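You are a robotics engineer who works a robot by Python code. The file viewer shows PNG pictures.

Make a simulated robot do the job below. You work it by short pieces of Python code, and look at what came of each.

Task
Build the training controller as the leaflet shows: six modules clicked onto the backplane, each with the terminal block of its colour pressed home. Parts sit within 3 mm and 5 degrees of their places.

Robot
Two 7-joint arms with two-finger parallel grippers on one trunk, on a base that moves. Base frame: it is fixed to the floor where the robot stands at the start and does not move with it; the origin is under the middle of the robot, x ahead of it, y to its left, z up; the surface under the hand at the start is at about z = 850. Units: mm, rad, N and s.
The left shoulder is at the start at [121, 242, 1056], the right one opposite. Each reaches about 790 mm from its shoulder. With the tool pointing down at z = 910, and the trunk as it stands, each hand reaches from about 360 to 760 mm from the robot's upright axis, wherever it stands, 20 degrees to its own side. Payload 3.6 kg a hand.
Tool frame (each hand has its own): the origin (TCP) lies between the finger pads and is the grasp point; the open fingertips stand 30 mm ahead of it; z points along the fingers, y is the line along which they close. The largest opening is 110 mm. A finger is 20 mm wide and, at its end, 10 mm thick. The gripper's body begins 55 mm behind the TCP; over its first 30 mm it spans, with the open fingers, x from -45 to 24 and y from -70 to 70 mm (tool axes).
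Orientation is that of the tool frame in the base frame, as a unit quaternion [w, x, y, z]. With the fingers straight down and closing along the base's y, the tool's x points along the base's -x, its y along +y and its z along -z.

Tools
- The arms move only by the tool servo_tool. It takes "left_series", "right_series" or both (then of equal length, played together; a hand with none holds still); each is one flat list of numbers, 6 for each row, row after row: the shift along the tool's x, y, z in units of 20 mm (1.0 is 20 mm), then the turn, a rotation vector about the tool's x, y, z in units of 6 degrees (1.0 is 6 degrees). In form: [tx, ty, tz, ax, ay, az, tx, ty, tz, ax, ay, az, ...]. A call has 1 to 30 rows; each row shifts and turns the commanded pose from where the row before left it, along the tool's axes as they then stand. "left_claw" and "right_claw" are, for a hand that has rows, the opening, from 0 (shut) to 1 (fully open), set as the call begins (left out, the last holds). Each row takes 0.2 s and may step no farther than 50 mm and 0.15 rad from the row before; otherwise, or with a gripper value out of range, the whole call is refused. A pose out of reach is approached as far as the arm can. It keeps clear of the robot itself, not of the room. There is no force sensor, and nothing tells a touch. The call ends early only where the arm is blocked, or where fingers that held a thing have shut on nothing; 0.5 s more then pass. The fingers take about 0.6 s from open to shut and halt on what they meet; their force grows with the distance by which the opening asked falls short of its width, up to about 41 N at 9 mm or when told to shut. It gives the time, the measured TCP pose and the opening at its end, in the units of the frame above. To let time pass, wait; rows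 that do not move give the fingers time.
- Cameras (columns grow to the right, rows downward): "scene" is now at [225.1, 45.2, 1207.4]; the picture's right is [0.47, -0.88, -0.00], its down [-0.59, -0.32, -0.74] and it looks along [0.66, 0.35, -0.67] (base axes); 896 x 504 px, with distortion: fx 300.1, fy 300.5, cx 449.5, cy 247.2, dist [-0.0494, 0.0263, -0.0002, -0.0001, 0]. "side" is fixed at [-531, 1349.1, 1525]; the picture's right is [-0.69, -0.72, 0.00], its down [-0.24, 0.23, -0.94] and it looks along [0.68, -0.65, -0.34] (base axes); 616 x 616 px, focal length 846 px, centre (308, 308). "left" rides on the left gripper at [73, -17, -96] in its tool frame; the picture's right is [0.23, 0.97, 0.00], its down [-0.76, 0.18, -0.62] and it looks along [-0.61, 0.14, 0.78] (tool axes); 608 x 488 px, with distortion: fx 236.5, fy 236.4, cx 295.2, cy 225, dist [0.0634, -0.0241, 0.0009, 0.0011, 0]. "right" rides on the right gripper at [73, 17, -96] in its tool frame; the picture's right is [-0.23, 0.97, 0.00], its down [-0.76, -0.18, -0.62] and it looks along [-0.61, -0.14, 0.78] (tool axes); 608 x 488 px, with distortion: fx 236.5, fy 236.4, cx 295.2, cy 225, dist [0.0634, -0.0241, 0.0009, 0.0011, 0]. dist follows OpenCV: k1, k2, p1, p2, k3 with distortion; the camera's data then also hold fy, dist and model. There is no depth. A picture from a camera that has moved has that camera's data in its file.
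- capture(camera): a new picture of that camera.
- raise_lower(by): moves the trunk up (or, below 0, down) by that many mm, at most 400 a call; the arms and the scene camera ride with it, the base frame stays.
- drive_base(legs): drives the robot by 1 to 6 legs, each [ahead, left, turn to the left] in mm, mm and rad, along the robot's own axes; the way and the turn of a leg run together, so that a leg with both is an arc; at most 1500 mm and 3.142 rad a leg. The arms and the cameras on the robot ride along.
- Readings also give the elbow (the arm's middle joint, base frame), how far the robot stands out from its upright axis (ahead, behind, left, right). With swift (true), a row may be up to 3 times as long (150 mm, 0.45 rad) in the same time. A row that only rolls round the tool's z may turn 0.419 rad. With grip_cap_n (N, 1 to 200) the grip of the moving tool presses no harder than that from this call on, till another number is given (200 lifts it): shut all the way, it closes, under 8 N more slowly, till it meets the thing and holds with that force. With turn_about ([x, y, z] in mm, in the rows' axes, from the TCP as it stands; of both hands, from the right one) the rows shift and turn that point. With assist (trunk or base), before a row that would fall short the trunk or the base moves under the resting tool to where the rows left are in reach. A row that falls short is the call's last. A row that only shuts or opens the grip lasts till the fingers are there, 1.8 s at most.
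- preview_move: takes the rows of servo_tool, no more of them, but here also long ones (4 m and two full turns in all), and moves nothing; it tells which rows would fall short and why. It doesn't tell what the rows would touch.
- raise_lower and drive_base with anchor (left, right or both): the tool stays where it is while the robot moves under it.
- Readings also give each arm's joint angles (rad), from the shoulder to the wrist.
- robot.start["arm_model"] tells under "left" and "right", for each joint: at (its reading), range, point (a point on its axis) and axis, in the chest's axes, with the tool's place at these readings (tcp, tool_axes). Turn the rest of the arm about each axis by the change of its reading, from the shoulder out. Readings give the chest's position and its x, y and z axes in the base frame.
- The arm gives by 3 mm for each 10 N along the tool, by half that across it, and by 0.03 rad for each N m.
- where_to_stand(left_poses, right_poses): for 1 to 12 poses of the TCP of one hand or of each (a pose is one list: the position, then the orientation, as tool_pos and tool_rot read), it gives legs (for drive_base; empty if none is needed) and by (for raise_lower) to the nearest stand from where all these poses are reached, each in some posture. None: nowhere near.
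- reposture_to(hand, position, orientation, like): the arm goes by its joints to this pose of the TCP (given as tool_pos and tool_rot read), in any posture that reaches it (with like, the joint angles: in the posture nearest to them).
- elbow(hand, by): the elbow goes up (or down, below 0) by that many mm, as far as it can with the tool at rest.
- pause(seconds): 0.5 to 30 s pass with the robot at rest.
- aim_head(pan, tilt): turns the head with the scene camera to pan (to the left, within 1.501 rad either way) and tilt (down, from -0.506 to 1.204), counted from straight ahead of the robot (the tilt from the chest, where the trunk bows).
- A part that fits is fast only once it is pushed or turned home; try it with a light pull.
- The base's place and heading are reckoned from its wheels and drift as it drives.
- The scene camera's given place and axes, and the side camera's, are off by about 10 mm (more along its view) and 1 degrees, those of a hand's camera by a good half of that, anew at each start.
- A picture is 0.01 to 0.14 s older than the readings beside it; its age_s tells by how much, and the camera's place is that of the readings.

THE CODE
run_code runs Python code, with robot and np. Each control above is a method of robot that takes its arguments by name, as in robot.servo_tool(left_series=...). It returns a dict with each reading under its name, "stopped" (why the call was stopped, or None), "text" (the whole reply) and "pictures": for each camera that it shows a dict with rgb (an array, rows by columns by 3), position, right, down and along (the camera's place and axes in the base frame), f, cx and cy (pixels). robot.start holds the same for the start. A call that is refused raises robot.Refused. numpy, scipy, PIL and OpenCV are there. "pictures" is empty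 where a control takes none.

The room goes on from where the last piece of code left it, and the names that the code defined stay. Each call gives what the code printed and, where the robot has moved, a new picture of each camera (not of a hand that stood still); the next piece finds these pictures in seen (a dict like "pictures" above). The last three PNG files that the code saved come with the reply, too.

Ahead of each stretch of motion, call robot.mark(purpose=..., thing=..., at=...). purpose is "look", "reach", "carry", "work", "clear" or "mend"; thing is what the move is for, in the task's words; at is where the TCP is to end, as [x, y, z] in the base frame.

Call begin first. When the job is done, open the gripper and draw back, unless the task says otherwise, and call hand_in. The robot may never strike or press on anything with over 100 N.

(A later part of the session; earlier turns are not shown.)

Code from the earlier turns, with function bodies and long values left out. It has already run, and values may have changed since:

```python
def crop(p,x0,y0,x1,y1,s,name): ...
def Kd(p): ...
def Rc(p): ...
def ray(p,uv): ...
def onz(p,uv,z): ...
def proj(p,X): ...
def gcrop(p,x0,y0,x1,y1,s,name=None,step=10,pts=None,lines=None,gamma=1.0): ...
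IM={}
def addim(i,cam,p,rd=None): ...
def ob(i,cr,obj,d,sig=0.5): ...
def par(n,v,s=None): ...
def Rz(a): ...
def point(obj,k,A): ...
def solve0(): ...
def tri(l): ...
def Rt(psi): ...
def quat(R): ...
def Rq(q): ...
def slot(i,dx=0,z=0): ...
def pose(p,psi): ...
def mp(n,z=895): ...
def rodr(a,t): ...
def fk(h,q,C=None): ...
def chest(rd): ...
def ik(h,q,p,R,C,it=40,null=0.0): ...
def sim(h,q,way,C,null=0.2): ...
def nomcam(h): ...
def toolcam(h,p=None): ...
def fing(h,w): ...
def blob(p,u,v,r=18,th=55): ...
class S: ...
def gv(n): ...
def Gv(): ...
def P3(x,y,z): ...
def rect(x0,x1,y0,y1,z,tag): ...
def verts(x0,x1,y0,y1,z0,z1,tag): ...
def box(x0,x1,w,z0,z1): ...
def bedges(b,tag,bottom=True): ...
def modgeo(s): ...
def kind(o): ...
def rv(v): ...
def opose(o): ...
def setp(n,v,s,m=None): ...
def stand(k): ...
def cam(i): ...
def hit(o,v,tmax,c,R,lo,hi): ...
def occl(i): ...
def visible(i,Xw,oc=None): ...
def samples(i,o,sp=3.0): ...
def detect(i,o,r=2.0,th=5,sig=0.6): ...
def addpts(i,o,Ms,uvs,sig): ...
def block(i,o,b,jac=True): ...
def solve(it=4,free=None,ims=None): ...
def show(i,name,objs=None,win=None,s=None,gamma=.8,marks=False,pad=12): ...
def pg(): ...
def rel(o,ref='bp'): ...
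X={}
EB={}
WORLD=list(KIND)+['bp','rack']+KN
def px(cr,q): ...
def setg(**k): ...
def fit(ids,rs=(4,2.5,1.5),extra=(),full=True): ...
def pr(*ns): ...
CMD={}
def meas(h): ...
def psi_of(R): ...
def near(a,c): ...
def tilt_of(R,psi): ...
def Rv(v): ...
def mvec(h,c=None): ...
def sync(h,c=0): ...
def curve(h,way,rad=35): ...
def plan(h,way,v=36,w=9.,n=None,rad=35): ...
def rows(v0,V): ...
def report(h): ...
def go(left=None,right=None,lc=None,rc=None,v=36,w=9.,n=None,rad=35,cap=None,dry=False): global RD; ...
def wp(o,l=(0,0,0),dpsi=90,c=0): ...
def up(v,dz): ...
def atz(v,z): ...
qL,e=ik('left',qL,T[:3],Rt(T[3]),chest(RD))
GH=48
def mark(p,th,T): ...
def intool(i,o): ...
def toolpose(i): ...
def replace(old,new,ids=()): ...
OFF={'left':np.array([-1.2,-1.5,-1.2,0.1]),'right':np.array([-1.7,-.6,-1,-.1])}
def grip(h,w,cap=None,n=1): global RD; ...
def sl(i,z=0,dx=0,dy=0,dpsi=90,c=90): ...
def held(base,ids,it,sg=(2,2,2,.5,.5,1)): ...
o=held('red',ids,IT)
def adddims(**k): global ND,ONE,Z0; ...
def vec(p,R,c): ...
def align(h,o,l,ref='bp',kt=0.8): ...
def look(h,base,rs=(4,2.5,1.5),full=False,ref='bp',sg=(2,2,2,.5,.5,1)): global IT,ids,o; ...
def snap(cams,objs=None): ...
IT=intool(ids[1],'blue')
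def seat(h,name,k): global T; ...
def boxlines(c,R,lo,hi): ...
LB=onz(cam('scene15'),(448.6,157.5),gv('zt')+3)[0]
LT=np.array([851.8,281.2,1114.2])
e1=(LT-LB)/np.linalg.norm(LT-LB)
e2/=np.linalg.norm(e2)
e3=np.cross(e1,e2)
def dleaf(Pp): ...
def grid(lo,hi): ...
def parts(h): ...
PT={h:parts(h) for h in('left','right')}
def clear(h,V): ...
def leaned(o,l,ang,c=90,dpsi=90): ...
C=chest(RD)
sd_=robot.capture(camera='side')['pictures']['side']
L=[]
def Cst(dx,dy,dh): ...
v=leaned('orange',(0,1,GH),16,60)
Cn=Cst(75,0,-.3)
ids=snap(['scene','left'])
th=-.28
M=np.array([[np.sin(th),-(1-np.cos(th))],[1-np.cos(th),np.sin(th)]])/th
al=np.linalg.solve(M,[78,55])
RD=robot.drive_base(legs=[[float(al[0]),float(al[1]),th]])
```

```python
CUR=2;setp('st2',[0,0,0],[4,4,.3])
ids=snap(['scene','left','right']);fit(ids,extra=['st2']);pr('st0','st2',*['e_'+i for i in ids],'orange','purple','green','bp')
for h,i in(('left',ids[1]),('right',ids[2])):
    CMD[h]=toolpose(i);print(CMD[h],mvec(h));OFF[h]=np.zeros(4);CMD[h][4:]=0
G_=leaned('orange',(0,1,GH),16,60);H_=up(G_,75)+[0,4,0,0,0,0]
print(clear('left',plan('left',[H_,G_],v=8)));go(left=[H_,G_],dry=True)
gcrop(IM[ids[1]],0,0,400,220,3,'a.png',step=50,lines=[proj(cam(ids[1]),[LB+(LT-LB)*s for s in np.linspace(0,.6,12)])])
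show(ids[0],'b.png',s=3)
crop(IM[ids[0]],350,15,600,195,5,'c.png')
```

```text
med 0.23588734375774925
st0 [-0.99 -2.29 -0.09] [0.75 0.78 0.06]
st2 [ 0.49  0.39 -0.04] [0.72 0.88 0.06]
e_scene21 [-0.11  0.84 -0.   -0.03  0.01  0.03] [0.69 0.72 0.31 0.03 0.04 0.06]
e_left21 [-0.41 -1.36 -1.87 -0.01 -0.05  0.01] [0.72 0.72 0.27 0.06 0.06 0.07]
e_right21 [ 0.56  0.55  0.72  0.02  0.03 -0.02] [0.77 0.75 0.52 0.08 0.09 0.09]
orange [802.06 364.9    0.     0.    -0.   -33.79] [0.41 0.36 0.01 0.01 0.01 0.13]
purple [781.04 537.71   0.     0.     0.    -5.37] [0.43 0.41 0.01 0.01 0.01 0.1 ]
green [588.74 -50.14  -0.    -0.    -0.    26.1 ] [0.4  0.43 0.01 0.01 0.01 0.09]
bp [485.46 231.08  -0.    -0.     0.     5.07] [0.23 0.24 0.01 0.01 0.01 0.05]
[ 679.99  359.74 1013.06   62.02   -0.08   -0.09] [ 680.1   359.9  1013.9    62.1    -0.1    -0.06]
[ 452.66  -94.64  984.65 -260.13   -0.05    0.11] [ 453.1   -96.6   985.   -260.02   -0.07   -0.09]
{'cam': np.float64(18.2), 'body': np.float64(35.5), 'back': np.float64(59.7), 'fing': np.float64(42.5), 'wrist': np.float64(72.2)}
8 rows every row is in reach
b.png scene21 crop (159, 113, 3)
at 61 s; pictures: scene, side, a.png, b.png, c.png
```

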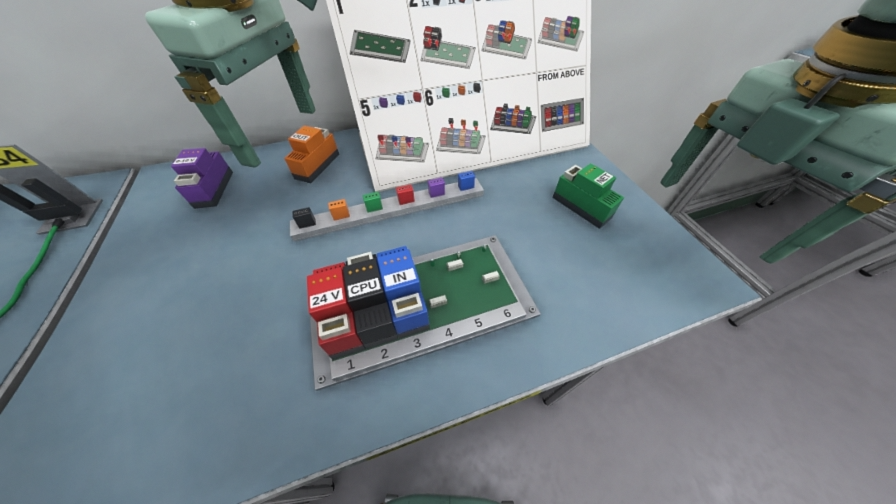

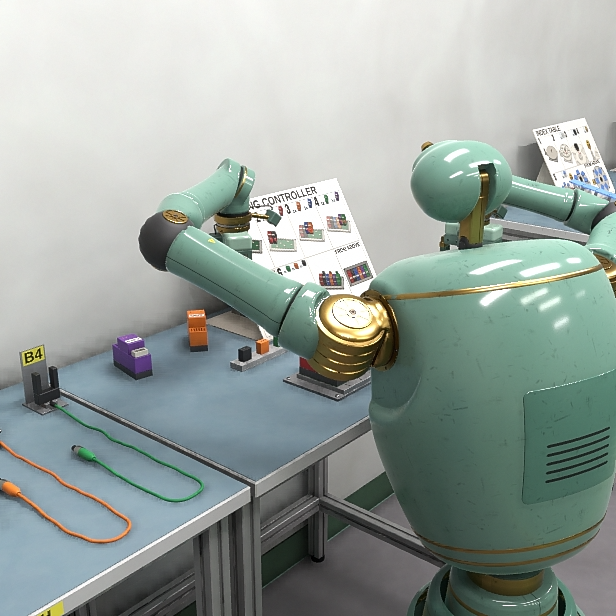

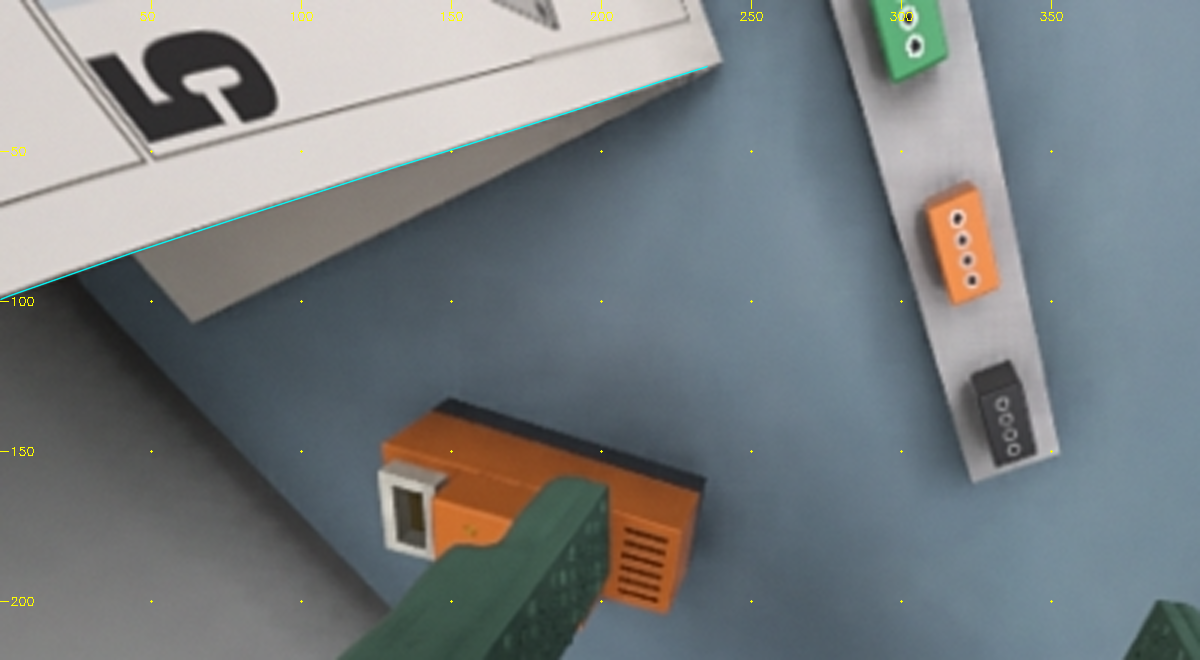

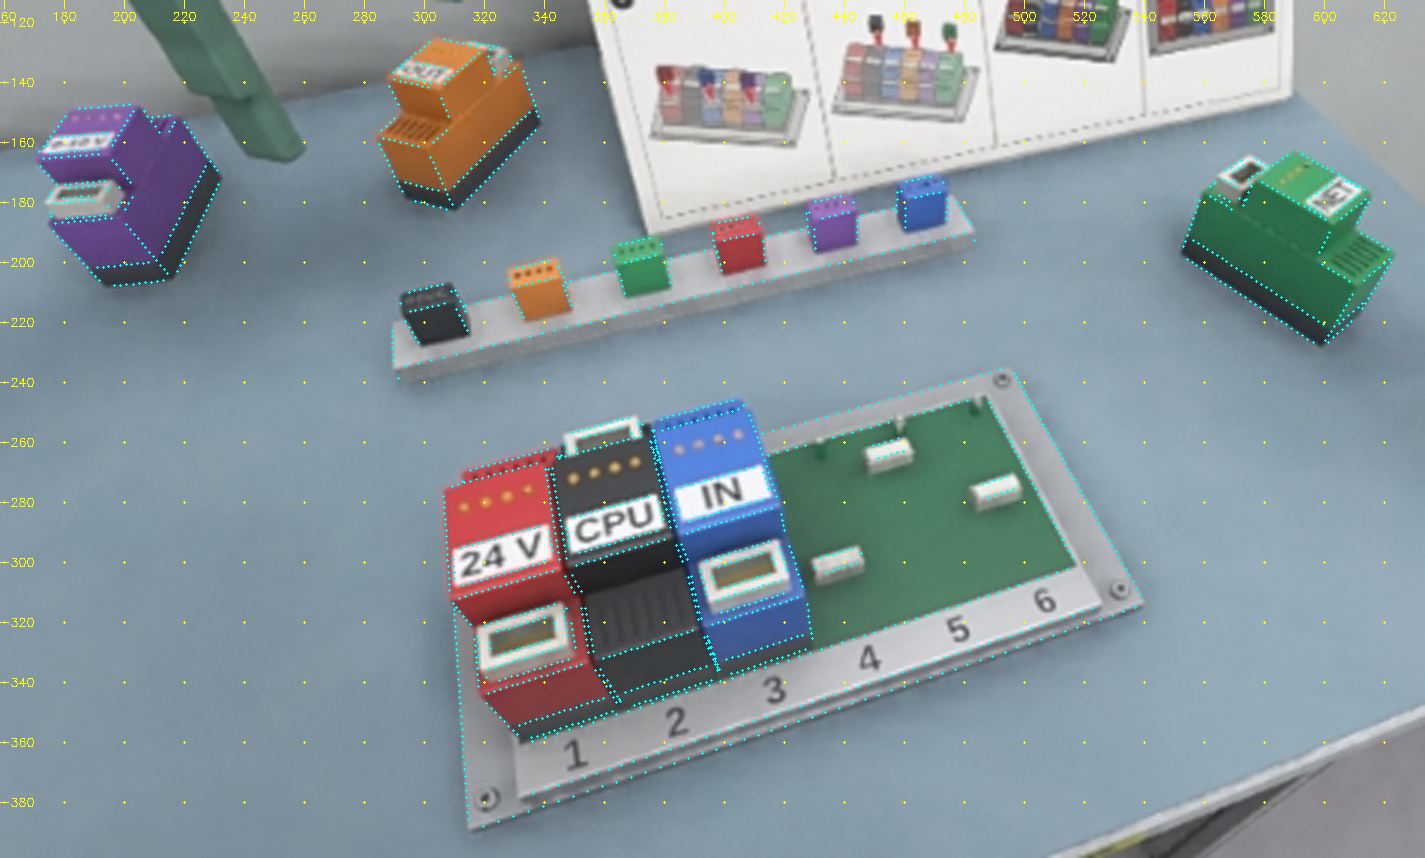

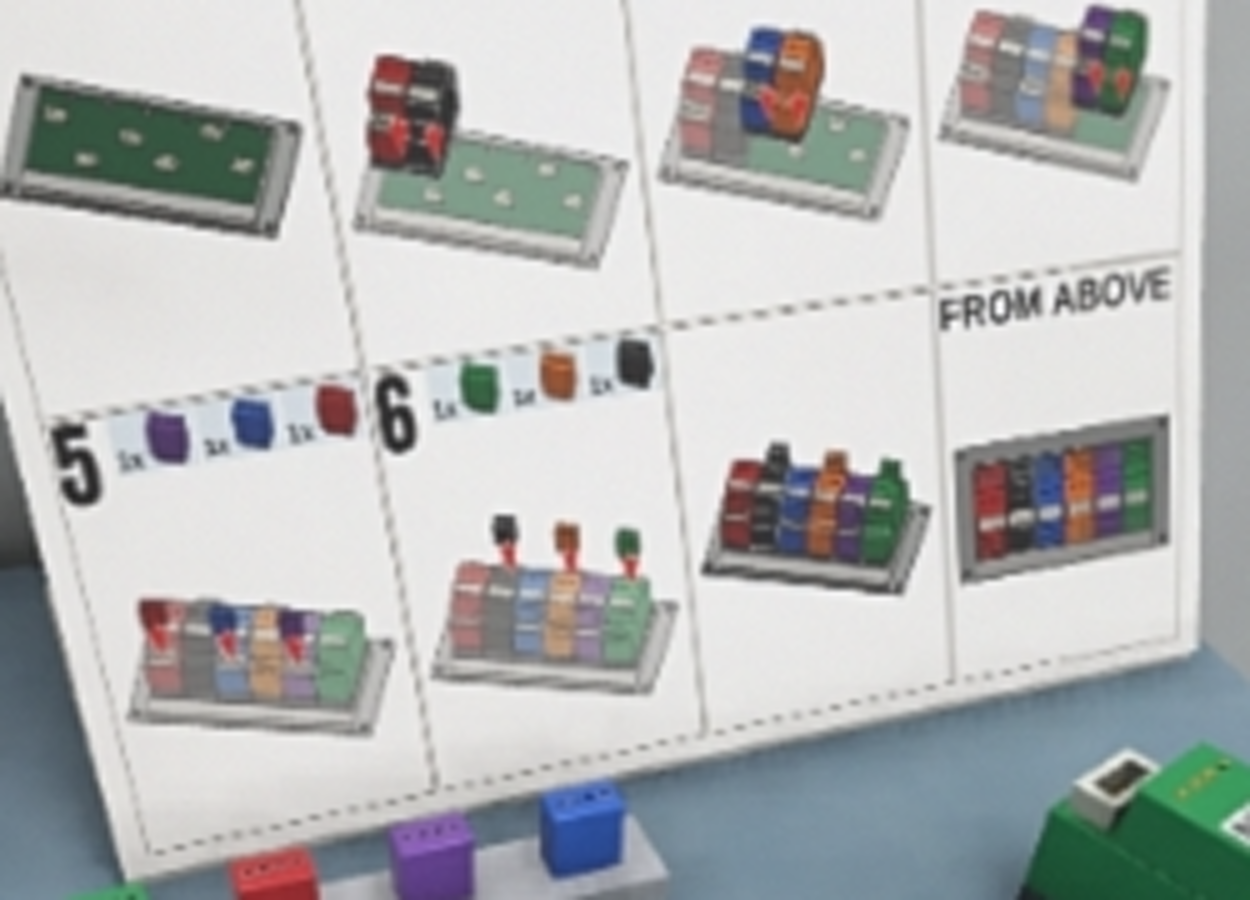

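```python
print('wall',onz(cam(ids[1]),[(25,92),(128,200)],gv('zt')))
mark('reach','orange module',G_)
H_=up(G_,72)
go(left=[H_,G_],v=17,w=4,rad=22)
ids=snap(['scene','left']);fit(ids,full=False);pr(*['e_'+i for i in ids])
print(intool(ids[1],'orange'),toolpose(ids[1])-CMD['left'])
show(ids[1],'a.png',['orange'],pad=40)
```

```text
wall [[919.67 264.28 848.55]
 [908.8  392.31 848.55]]
left t 64.8 meas [805.2  368.3  896.4   56.29 -13.31   8.79] meas-cmd [-0.02 -1.33  0.51  0.08 -0.01 -0.11] w 109.3 q [ 1.98  0.5  -1.8   0.77 -1.7   1.88 -2.22] chest [176.3, 271.7, 1062.3]
e_scene22 [-0.16  0.92  0.09 -0.05  0.01  0.03] [0.11 0.16 0.19 0.02 0.03 0.02]
e_left22 [-1.41  1.56 -0.8  -0.02 -0.1  -0.04] [0.09 0.12 0.08 0.05 0.04 0.02]
(array([-7.99,  0.87, 47.74]), array([[-0.  , -0.96,  0.27],
       [-1.  , -0.  , -0.  ],
       [ 0.  , -0.27, -0.96]])) [ 0.48 -0.7   0.76  0.01  0.05 -0.16]
a.png left22 crop (169, 112, 5)
at 65 s; pictures: scene, left, side, a.png
```

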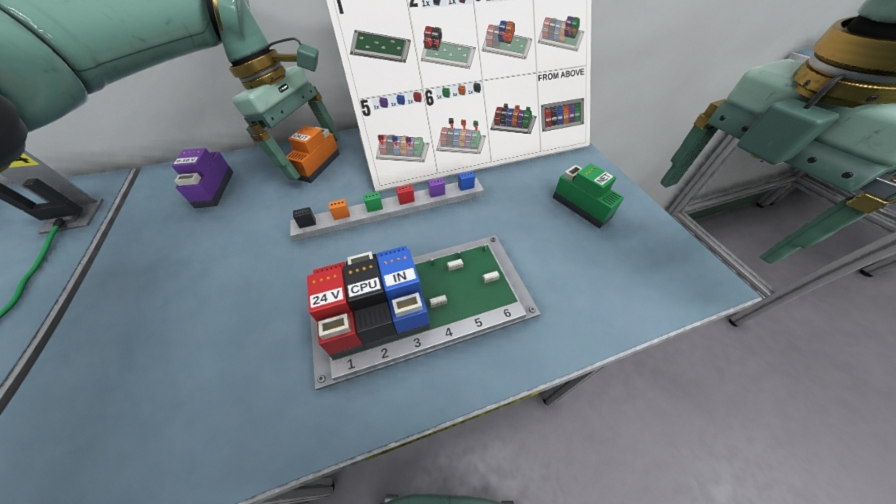

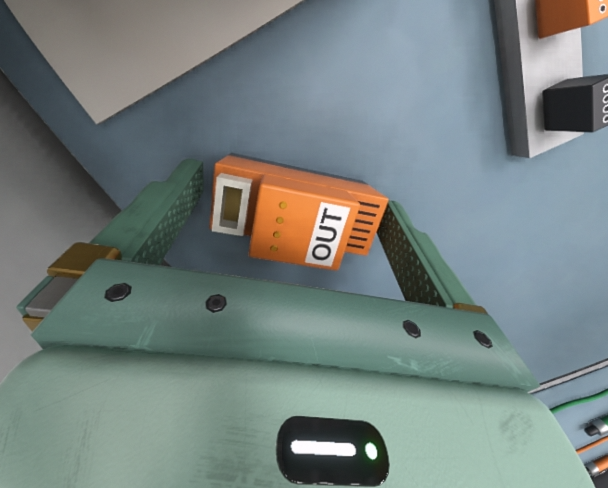

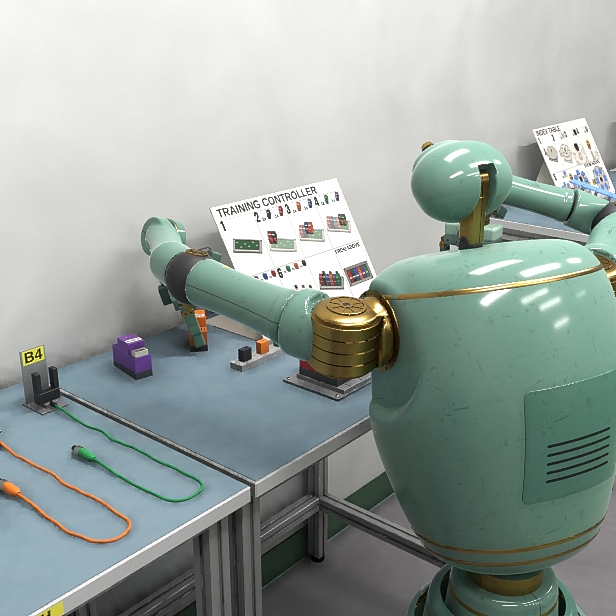

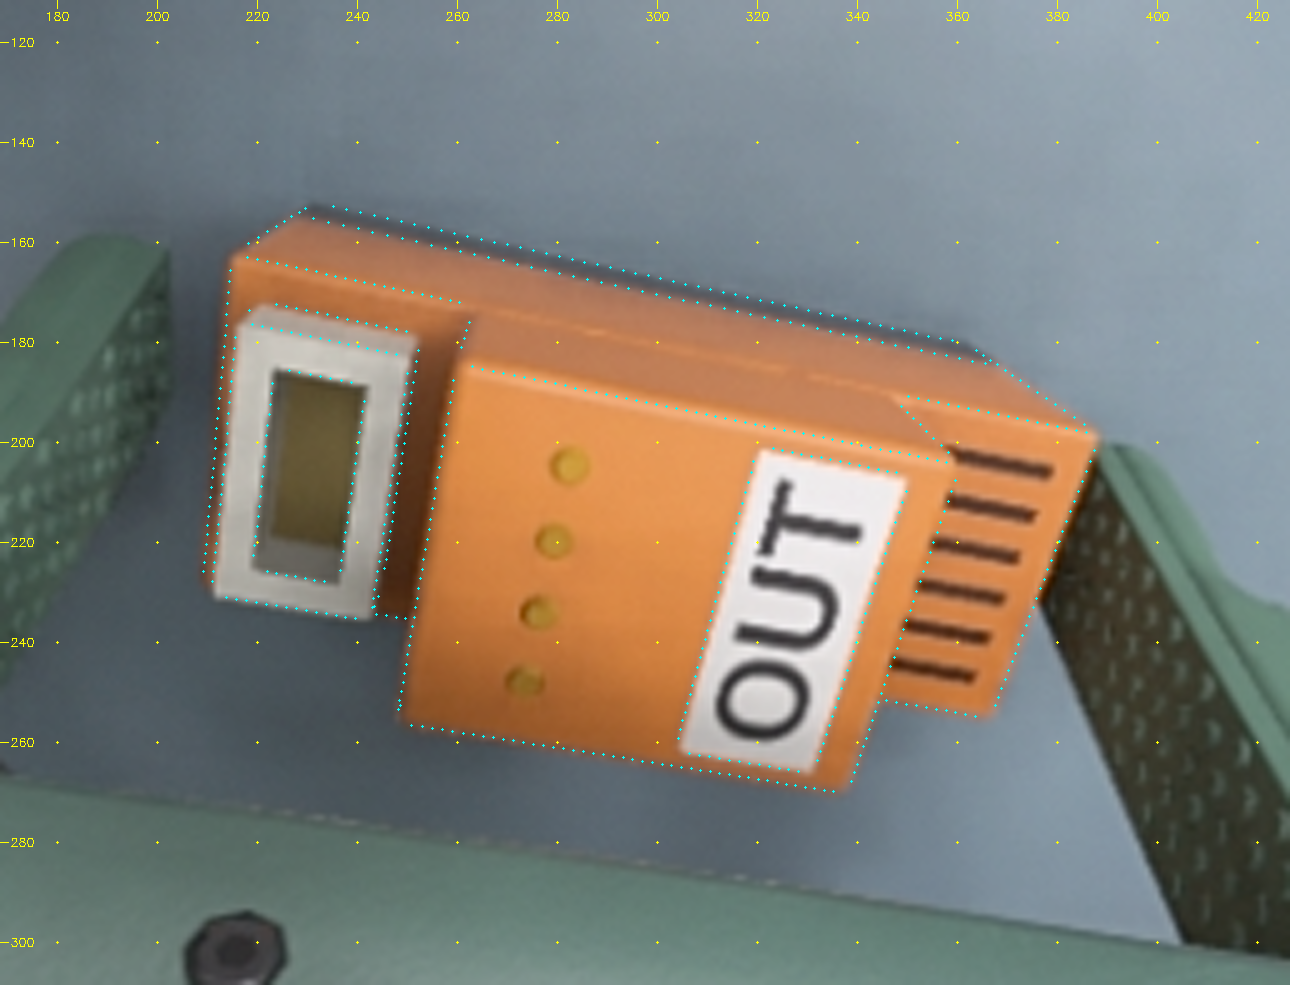

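```python
def tfor(l,ref='bp',c=90):
    t,Q=opose(ref);R=Q@IT[1].T;return vec(t+Q@np.array(l,float)-R@IT[0],R,c)
IT=intool(ids[1],'orange');IT[0][1]=0
off=toolpose(ids[1])-CMD['left'];off[3:]=0
T=tfor((0,-18-4.5,gv('pH')+17))-off;A=tfor((0,-18-22,112));c0=CMD['left'].copy()
W=[c0+[-4,2,62,0,0,0],c0+[-110,-10,105,0,0,0],A,T]
print(clear('left',plan('left',W,v=8,rad=25)));go(left=W,dry=True)
grip('left',0);assert 84<RD['left_grip_width']<92
mark('carry','orange module',tfor((0,-18,gv('pH'))))
go(left=W,v=26,w=6,rad=25)
look('left','orange',full=True);show(ids[1],'a.png',win=(180,0,490,300),s=3);show(ids[0],'b.png',win=(300,220,550,390))
```

```text
{'cam': np.float64(18.4), 'body': np.float64(37.1), 'back': np.float64(61.0), 'fing': np.float64(32.2), 'wrist': np.float64(73.2)}
16 rows every row is in reach
left t 65.8 meas [804.9  368.4  896.5   56.29 -13.26   8.95] meas-cmd [-0.32 -1.23  0.61  0.08  0.03  0.05] w 89.6 q [ 1.98  0.5  -1.8   0.78 -1.7   1.88 -2.22] chest [176.4, 271.9, 1062.3]
left t 70.6 meas [487.5  213.7  929.5   94.99 -15.81  -1.42] meas-cmd [ 1.09 -1.02  1.09 -0.08  0.    0.08] w 89.6 q [ 2.03  0.51 -1.54  2.2  -1.99  1.58  0.04] chest [176.3, 271.8, 1062.3]
med 0.2372488041106274
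  orange@23 rel [  0.82 -21.7   32.18  -0.18   0.15   0.14] intool [-8.26  0.34 47.76] tool-cmd [ 1.61  0.05  0.58 -0.03 -0.08  0.04] e [ 0.07  0.04  0.09 -0.09  0.08  0.05]
a.png left23 crop (180, 0, 3)
b.png scene23 crop (300, 220, 5)
at 71 s; pictures: scene, left, side, a.png, b.png
```

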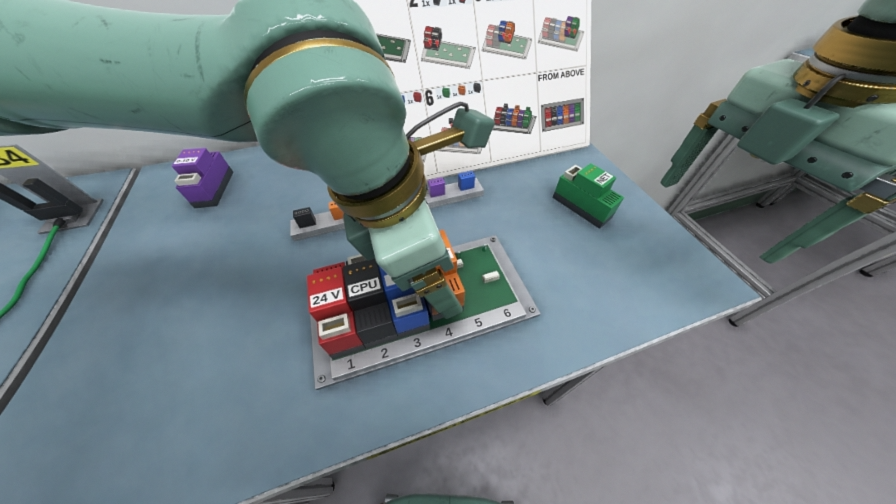

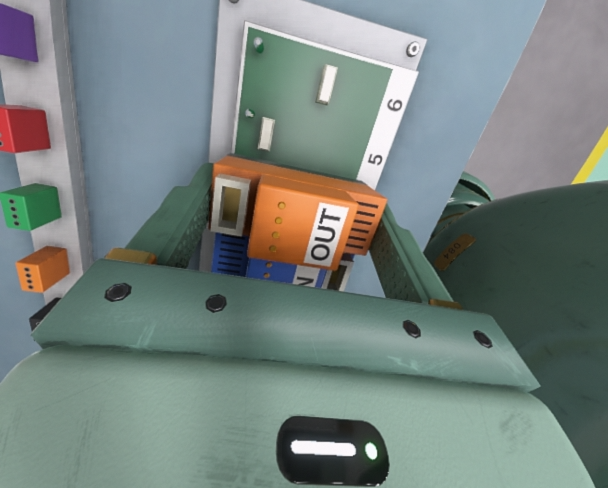

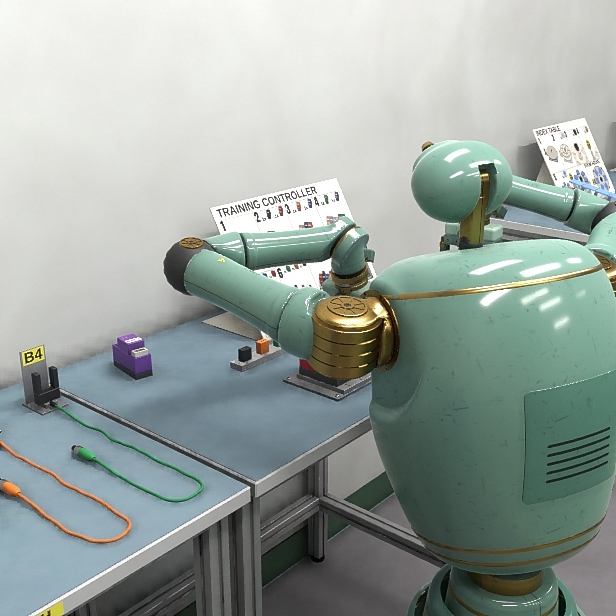

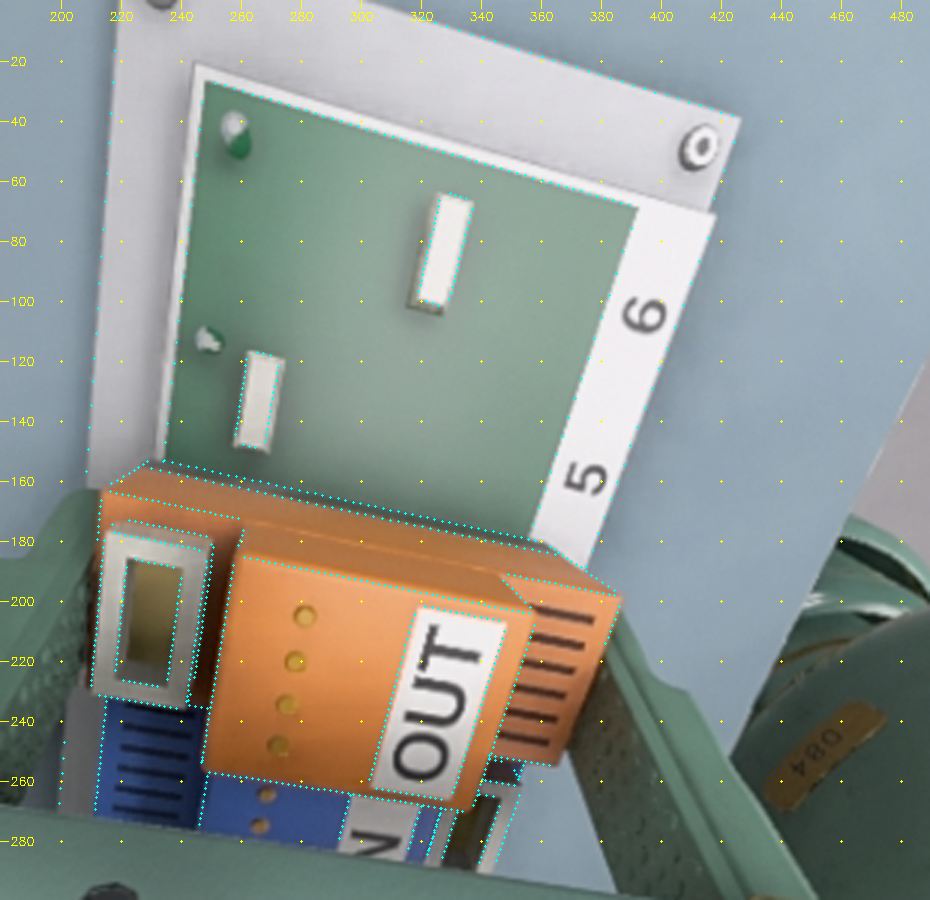

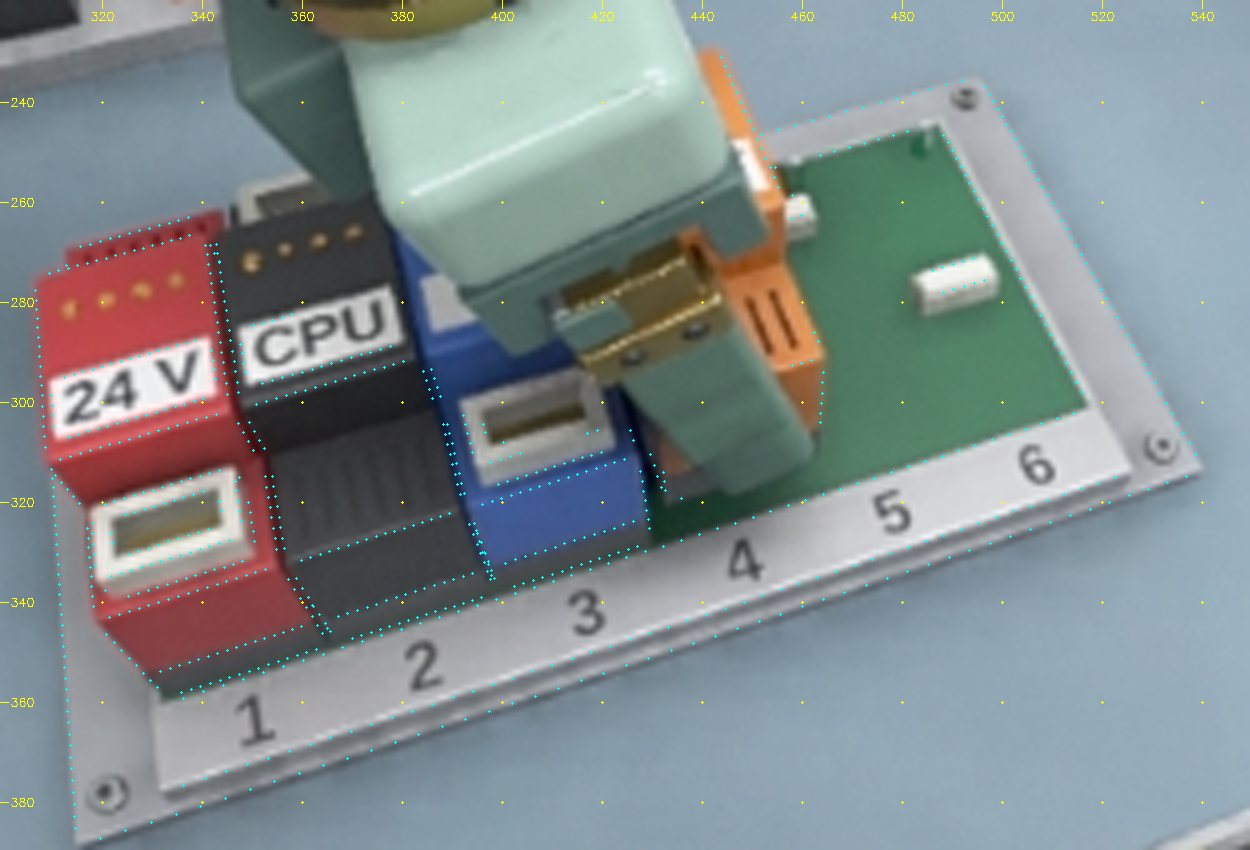

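```python
def push(T,d):
    z=Rv(T)[:,2];f=np.array([0,0,1.]);u=.15*f+.15*z*(z@f);v=T.copy();v[:3]+=u/u[2]*d;return v
def seat(h,name,k):
    global T
    y=(3.5-k)*36
    T=align(h,o,(-.1,y,gv('pH')+.4),kt=1.0)
    go(**{h:[up(T,13.5),up(T,3)]},v=3.5,rad=1.5)
    look(h,name);r=rel(o)
    assert r[2]<20.6 and abs(r[0])<1 and abs(r[1]-y)<1 and abs(r[3:]).max()<1.5
    mark('work',name+' module',T)
    go(**{h:[push(T,-8)]},v=3.5)
    look(h,name);z=rel(o)[2]
    assert z<16.9
    go(**{h:[push(T,2.2)]},v=4)
    look(h,name);print('rise under pull',rel(o)[2]-z)
seat('left','orange',4)
```

```text
left t 72.0 meas [484.6  217.2  917.    94.91 -15.86  -1.82] meas-cmd [-0.46 -0.96  1.78 -0.   -0.24 -0.22] w 89.6 q [ 2.01  0.52 -1.56  2.23 -2.02  1.57  0.06] chest [176.8, 271.8, 1062.2]
  orange@24 rel [ -0.49 -17.93  20.85  -0.16  -0.27   0.13] intool [-8.25  0.29 47.72] tool-cmd [ 0.94  0.24  2.39  0.04 -0.28 -0.25] e [ 0.44  1.16  0.36 -0.04  0.    0.06]
Traceback (most recent call last):
  File "code42", line 17, in <module>
    seat('left','orange',4)
    ~~~~^^^^^^^^^^^^^^^^^^^
  File "code42", line 10, in seat
    assert r[2]<20.6 and abs(r[0])<1 and abs(r[1]-y)<1 and abs(r[3:]).max()<1.5
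           ^^^^^^^^^^^^^^^^^^^^^^^^^^^^^^^^^^^^^^^^^^^^^^^^^^^^^^^^^^^^^^^^^^^^
AssertionError
at 72 s; pictures: scene, left, side
```

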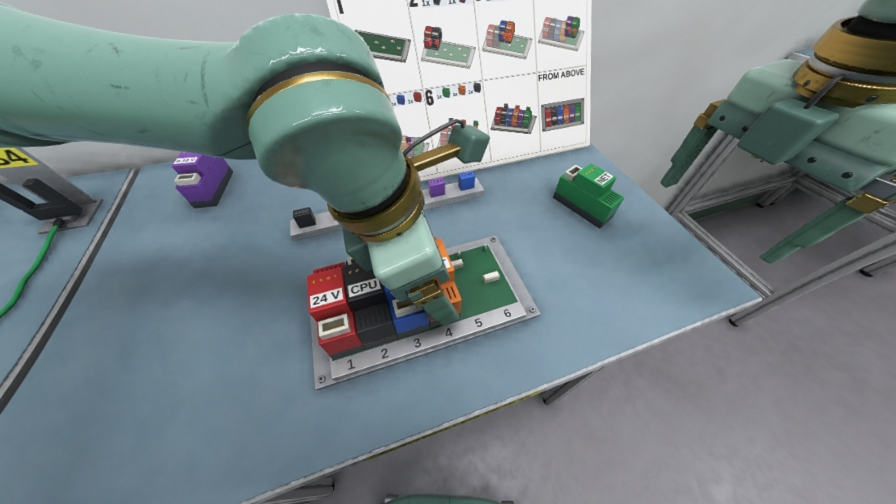

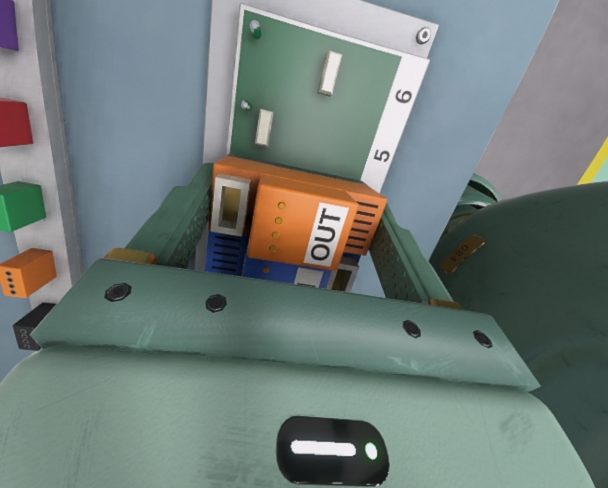

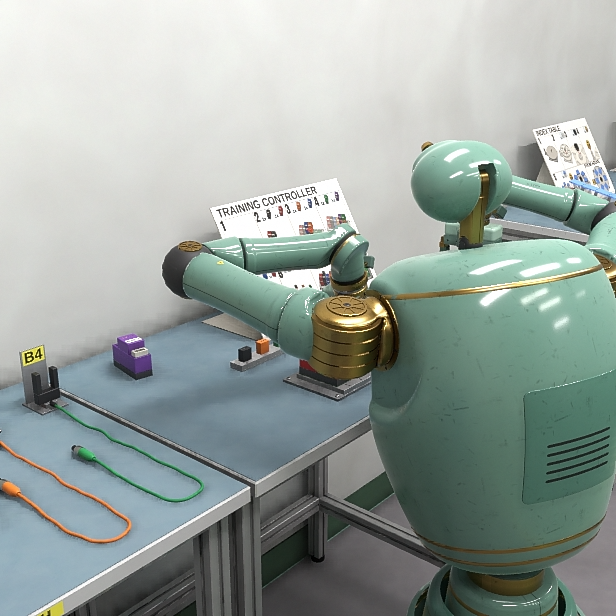

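```python
def press(h,name):
    mark('work',name+' module',T)
    go(**{h:[push(T,-8)]},v=3.5)
    look(h,name);z=rel(o)[2]
    assert z<16.9
    go(**{h:[push(T,2.2)]},v=4)
    look(h,name);print('rise under pull',rel(o)[2]-z)
def seat(h,name,k):
    global T
    y=(3.5-k)*36
    T=align(h,o,(-.1,y,gv('pH')+.4),kt=1.0)
    go(**{h:[up(T,13.5),up(T,3)]},v=3.5,rad=1.5)
    look(h,name);r=rel(o)
    assert r[2]<22 and abs(r[0])<1 and abs(r[1]-y)<1 and abs(r[3:]).max()<1.5
    press(h,name)
press('left','orange')
```

```text
left t 73.2 meas [486.2  217.   913.7   95.16 -15.96  -1.61] meas-cmd [ 1.03 -0.09  9.48  0.25 -0.34 -0.01] w 89.6 q [ 2.    0.52 -1.57  2.22 -2.03  1.56  0.06] chest [176.2, 272.7, 1062.0]
  orange@25 rel [ -0.1  -18.05  16.52  -0.27   0.2    0.14] intool [-8.21  0.32 47.64] tool-cmd [ 1.59  1.33  8.97  0.14 -0.39  0.14] e [ 0.22  1.12 -0.13 -0.15  0.05 -0.06]
left t 74.3 meas [486.3  217.   913.7   95.16 -15.96  -1.61] meas-cmd [ 1.27 -1.46 -0.72  0.25 -0.34 -0.01] w 89.6 q [ 2.    0.52 -1.57  2.23 -2.03  1.56  0.06] chest [176.7, 271.9, 1059.6]
  orange@26 rel [ -0.1  -18.04  16.54  -0.25   0.23   0.13] intool [-8.22  0.33 47.63] tool-cmd [ 1.76 -0.04 -1.22  0.14 -0.38  0.16] e [ 0.18  1.19 -0.13 -0.16  0.06 -0.06]
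rise under pull 0.025034630382265277
at 74 s; pictures: scene, left, side
```

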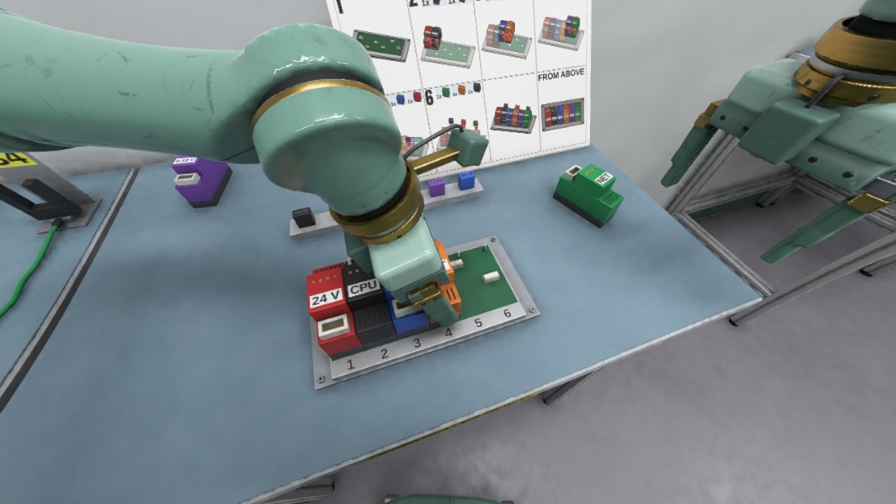

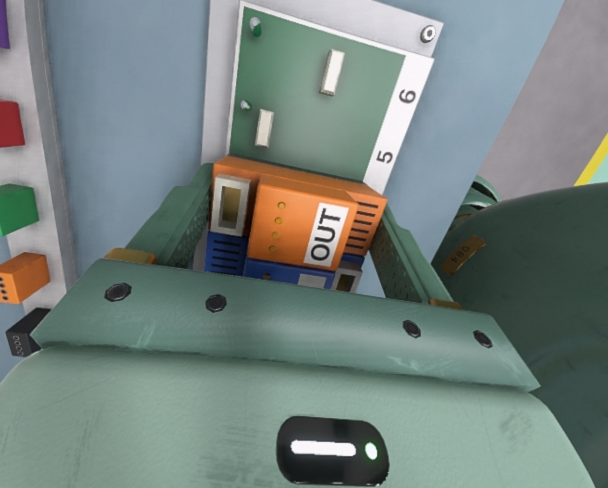

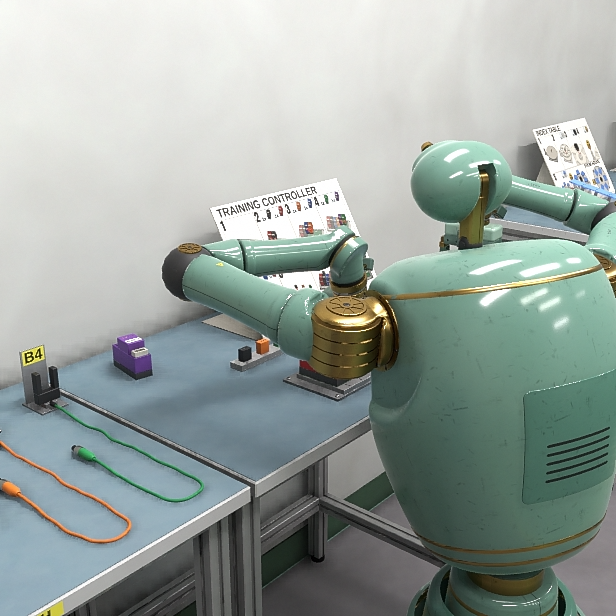

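```python
mark('clear','orange module',up(T,80))
grip('left',110)
Pp=wp('purple',(0,0,GH),90,90);Gp=wp('green',(0,0,GH),90,-250)
c0=CMD['left'].copy()
mark('reach','purple module (left hand) and green module (right hand)',Pp)
go(left=[c0+[0,8,88,0,0,0],up(Pp,92),Pp],right=[up(Gp,85),Gp],v=27,rad=25)
ids=snap(['scene','left','right']);fit(ids,full=False);pr(*['e_'+i for i in ids])
print(intool(ids[1],'purple')[0],intool(ids[2],'green')[0],toolpose(ids[1])-CMD['left'],toolpose(ids[2])-CMD['right'])
show(ids[1],'a.png',['purple'],pad=30,s=3);show(ids[2],'b.png',['green'],pad=30,s=3);show(ids[0],'c.png',win=(300,220,550,390))
```

```text
left t 75.0 meas [484.6  217.8  916.2   95.16 -15.96  -1.61] meas-cmd [-0.43 -0.66  1.78  0.25 -0.34 -0.01] w 110.0 q [ 2.01  0.52 -1.56  2.23 -2.02  1.57  0.06] chest [176.2, 271.9, 1061.5]
left t 80.9 meas [779.9  537.9  898.4   84.81   0.08  -0.08] meas-cmd [-1.23  0.29  1.78  0.18  0.08 -0.08] w 110.0 q [ 2.12  0.94 -1.9   1.26 -1.96  1.82 -1.66] chest [175.1, 272.7, 1063.2]
right t 80.9 meas [ 589.4   -53.4   898.   -243.76   -0.29    0.18] meas-cmd [ 0.64 -3.28  1.39  0.17 -0.29  0.18] w 110.0 q [ 1.88  0.63 -1.5   1.54 -2.24  2.04  1.05] chest [175.1, 272.7, 1063.2]
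e_scene27 [ 0.19  0.52 -0.05 -0.05  0.01 -0.01] [0.13 0.16 0.19 0.02 0.03 0.02]
e_left27 [ 0.11 -0.45 -0.47  0.33 -0.08  0.05] [0.17 0.15 0.1  0.06 0.07 0.06]
e_right27 [ 1.15 -0.35  0.77  0.22  0.07 -0.06] [0.18 0.16 0.13 0.07 0.07 0.07]
[ 0.7   0.38 48.36] [-1.6  -0.49 48.73] [ 0.3   0.42  0.37  0.11  0.29 -0.17] [ 0.51 -1.58  0.73  0.14 -0.09  0.27]
a.png left27 crop (179, 110, 3)
b.png right27 crop (176, 110, 3)
c.png scene27 crop (300, 220, 5)
at 81 s; pictures: scene, right, left, side, a.png, b.png, c.png
```

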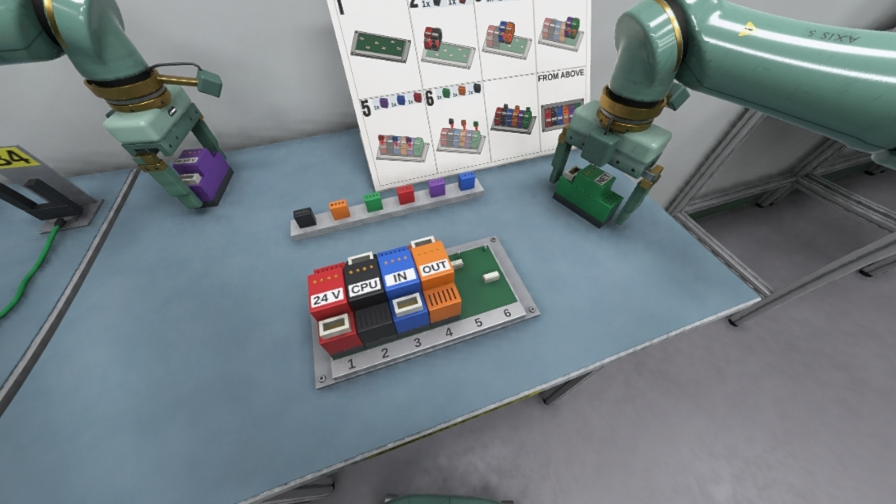

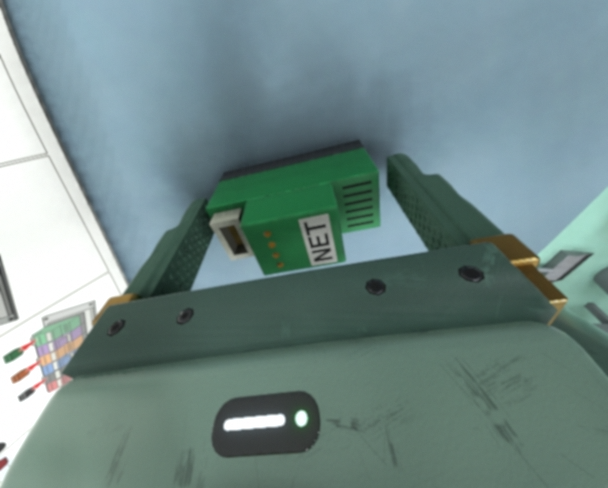

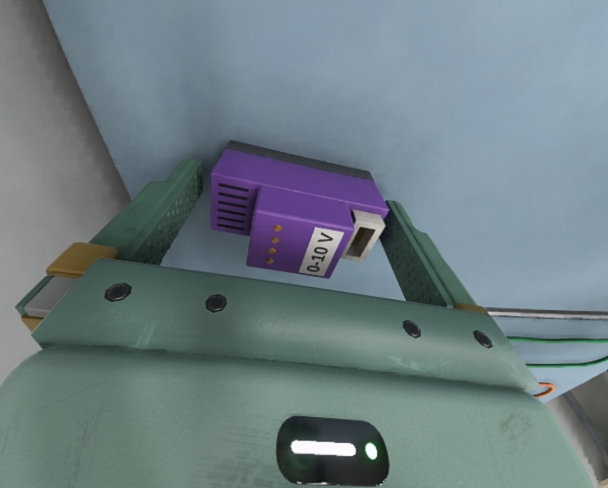

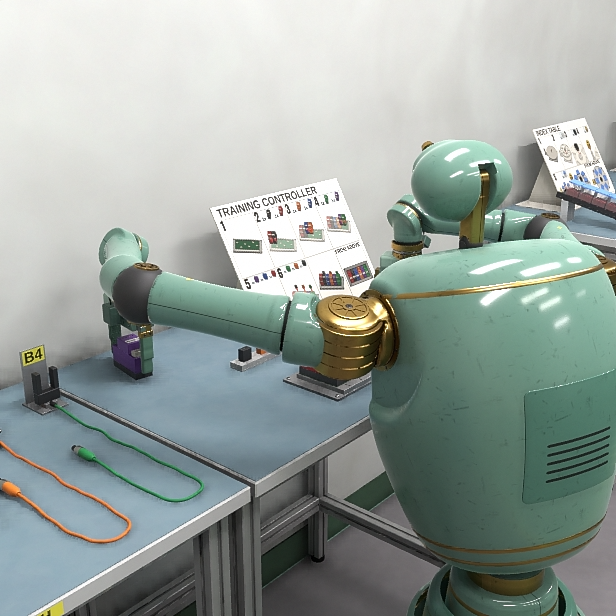

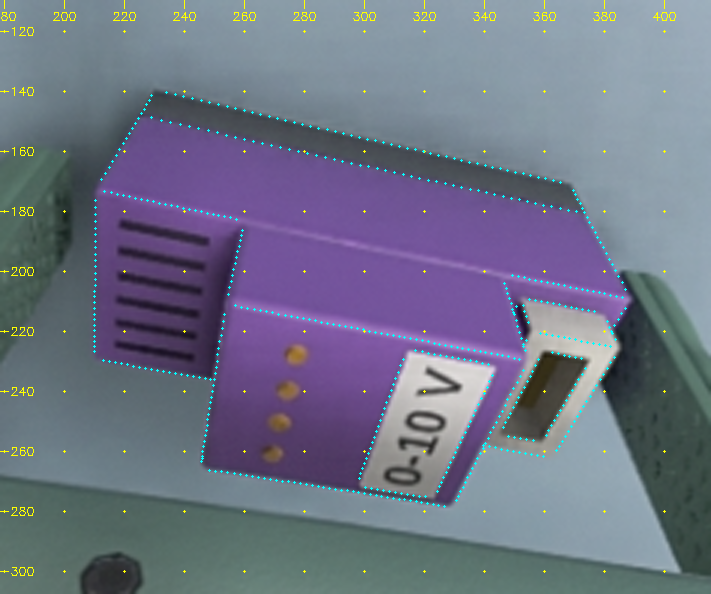

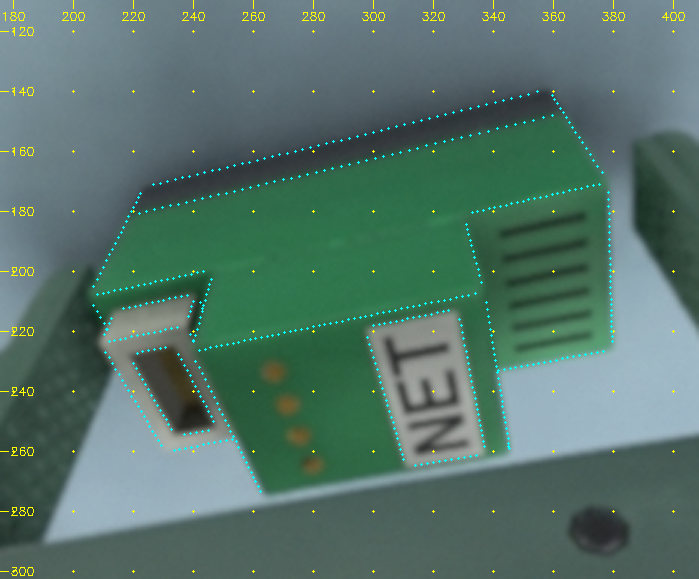

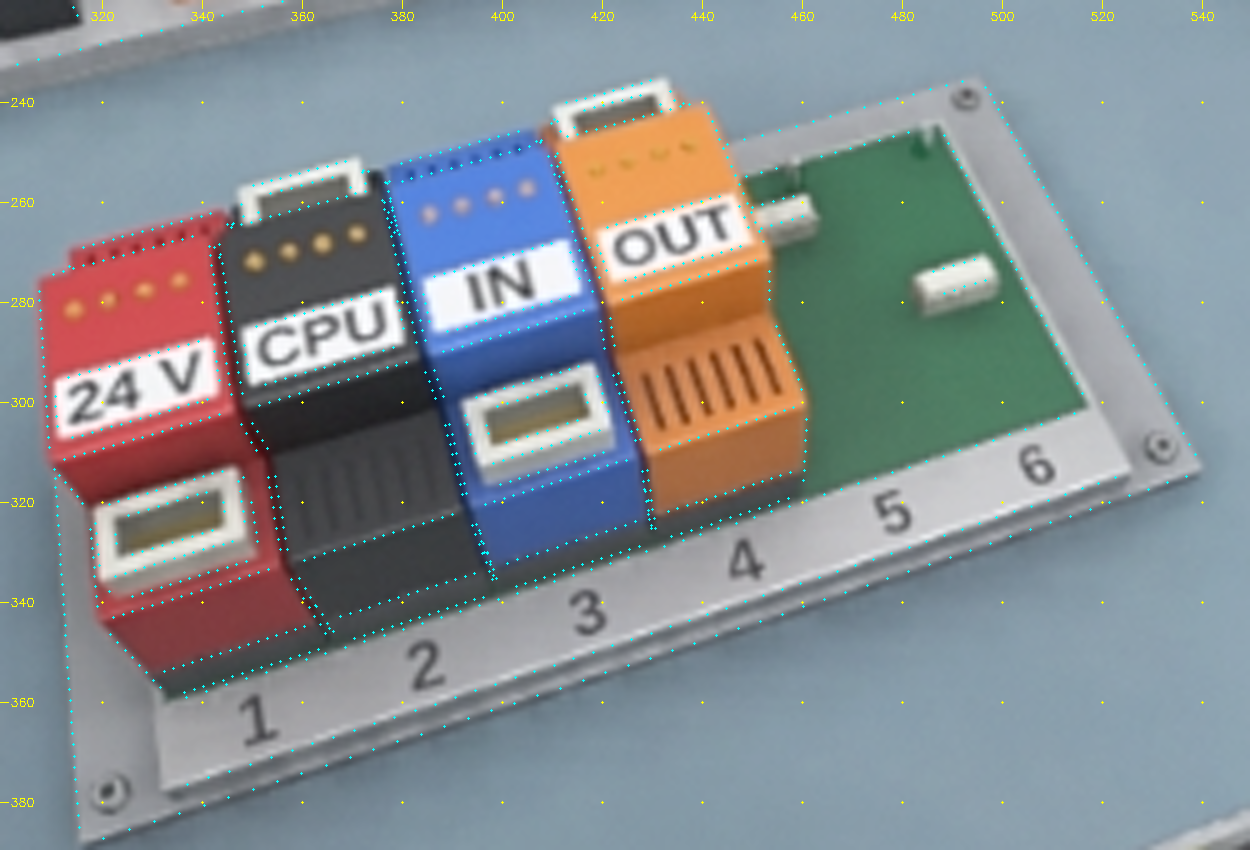

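```python
print(WORLD,[len(EB[(ids[0],w)][0]) for w in WORLD if (ids[0],w) in EB])
ITG=intool(ids[2],'green');ITG[0][1]=0;offR=toolpose(ids[2])-CMD['right'];offR[3:]=0
IT=intool(ids[1],'purple');IT[0][1]=0
off=np.array([1.4,0,.5,0,0,0])
T=tfor((0,-54-4.5,gv('pH')+17))-off;A=tfor((0,-54-20,115));c0=CMD['left'].copy()
W=[c0+[-5,0,95,0,0,0],A,T]
print(clear('left',plan('left',W,v=8,rad=25)))
grip('left',0);assert 84<RD['left_grip_width']<92
mark('carry','purple module',tfor((0,-54,gv('pH'))))
go(left=W,v=30,w=6,rad=25)
look('left','purple',full=True);show(ids[1],'a.png',win=(180,0,490,300),s=3)
```

```text
['red@9', 'blue@19', 'purple', 'black@14', 'orange@26', 'green', 'bp', 'rack', 'kblack', 'korange', 'kgreen', 'kred', 'kpurple', 'kblue'] [183, 160, 114, 127, 132, 116, 259, 80, 17, 19, 16, 19, 16, 15]
{'cam': np.float64(112.6), 'body': np.float64(100.7), 'back': np.float64(122.0), 'fing': np.float64(81.7), 'wrist': np.float64(150.6)}
left t 82.0 meas [779.7  537.7  897.9   84.81   0.08  -0.08] meas-cmd [-1.43  0.09  1.28  0.18  0.08 -0.08] w 89.6 q [ 2.12  0.94 -1.9   1.26 -1.96  1.82 -1.66] chest [175.1, 272.6, 1063.1]
left t 87.1 meas [487.5  171.5  929.8   95.03   0.25  -0.07] meas-cmd [-1.55 -1.77  0.73 -0.14 -0.06  0.05] w 89.6 q [ 2.08  0.22 -1.59  1.88 -1.95  1.87 -0.14] chest [176.4, 272.3, 1063.4]
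med 0.24062447659984468
  purple@28 rel [ -2.02 -59.02  33.83  -0.65  -0.15   0.14] intool [ 0.85  0.25 48.01] tool-cmd [-0.45 -0.43  1.48 -0.07 -0.15 -0.08] e [ 0.26 -0.61 -0.26 -0.16  0.03  0.02]
a.png left28 crop (180, 0, 3)
at 87 s; pictures: scene, left, side, a.png
```

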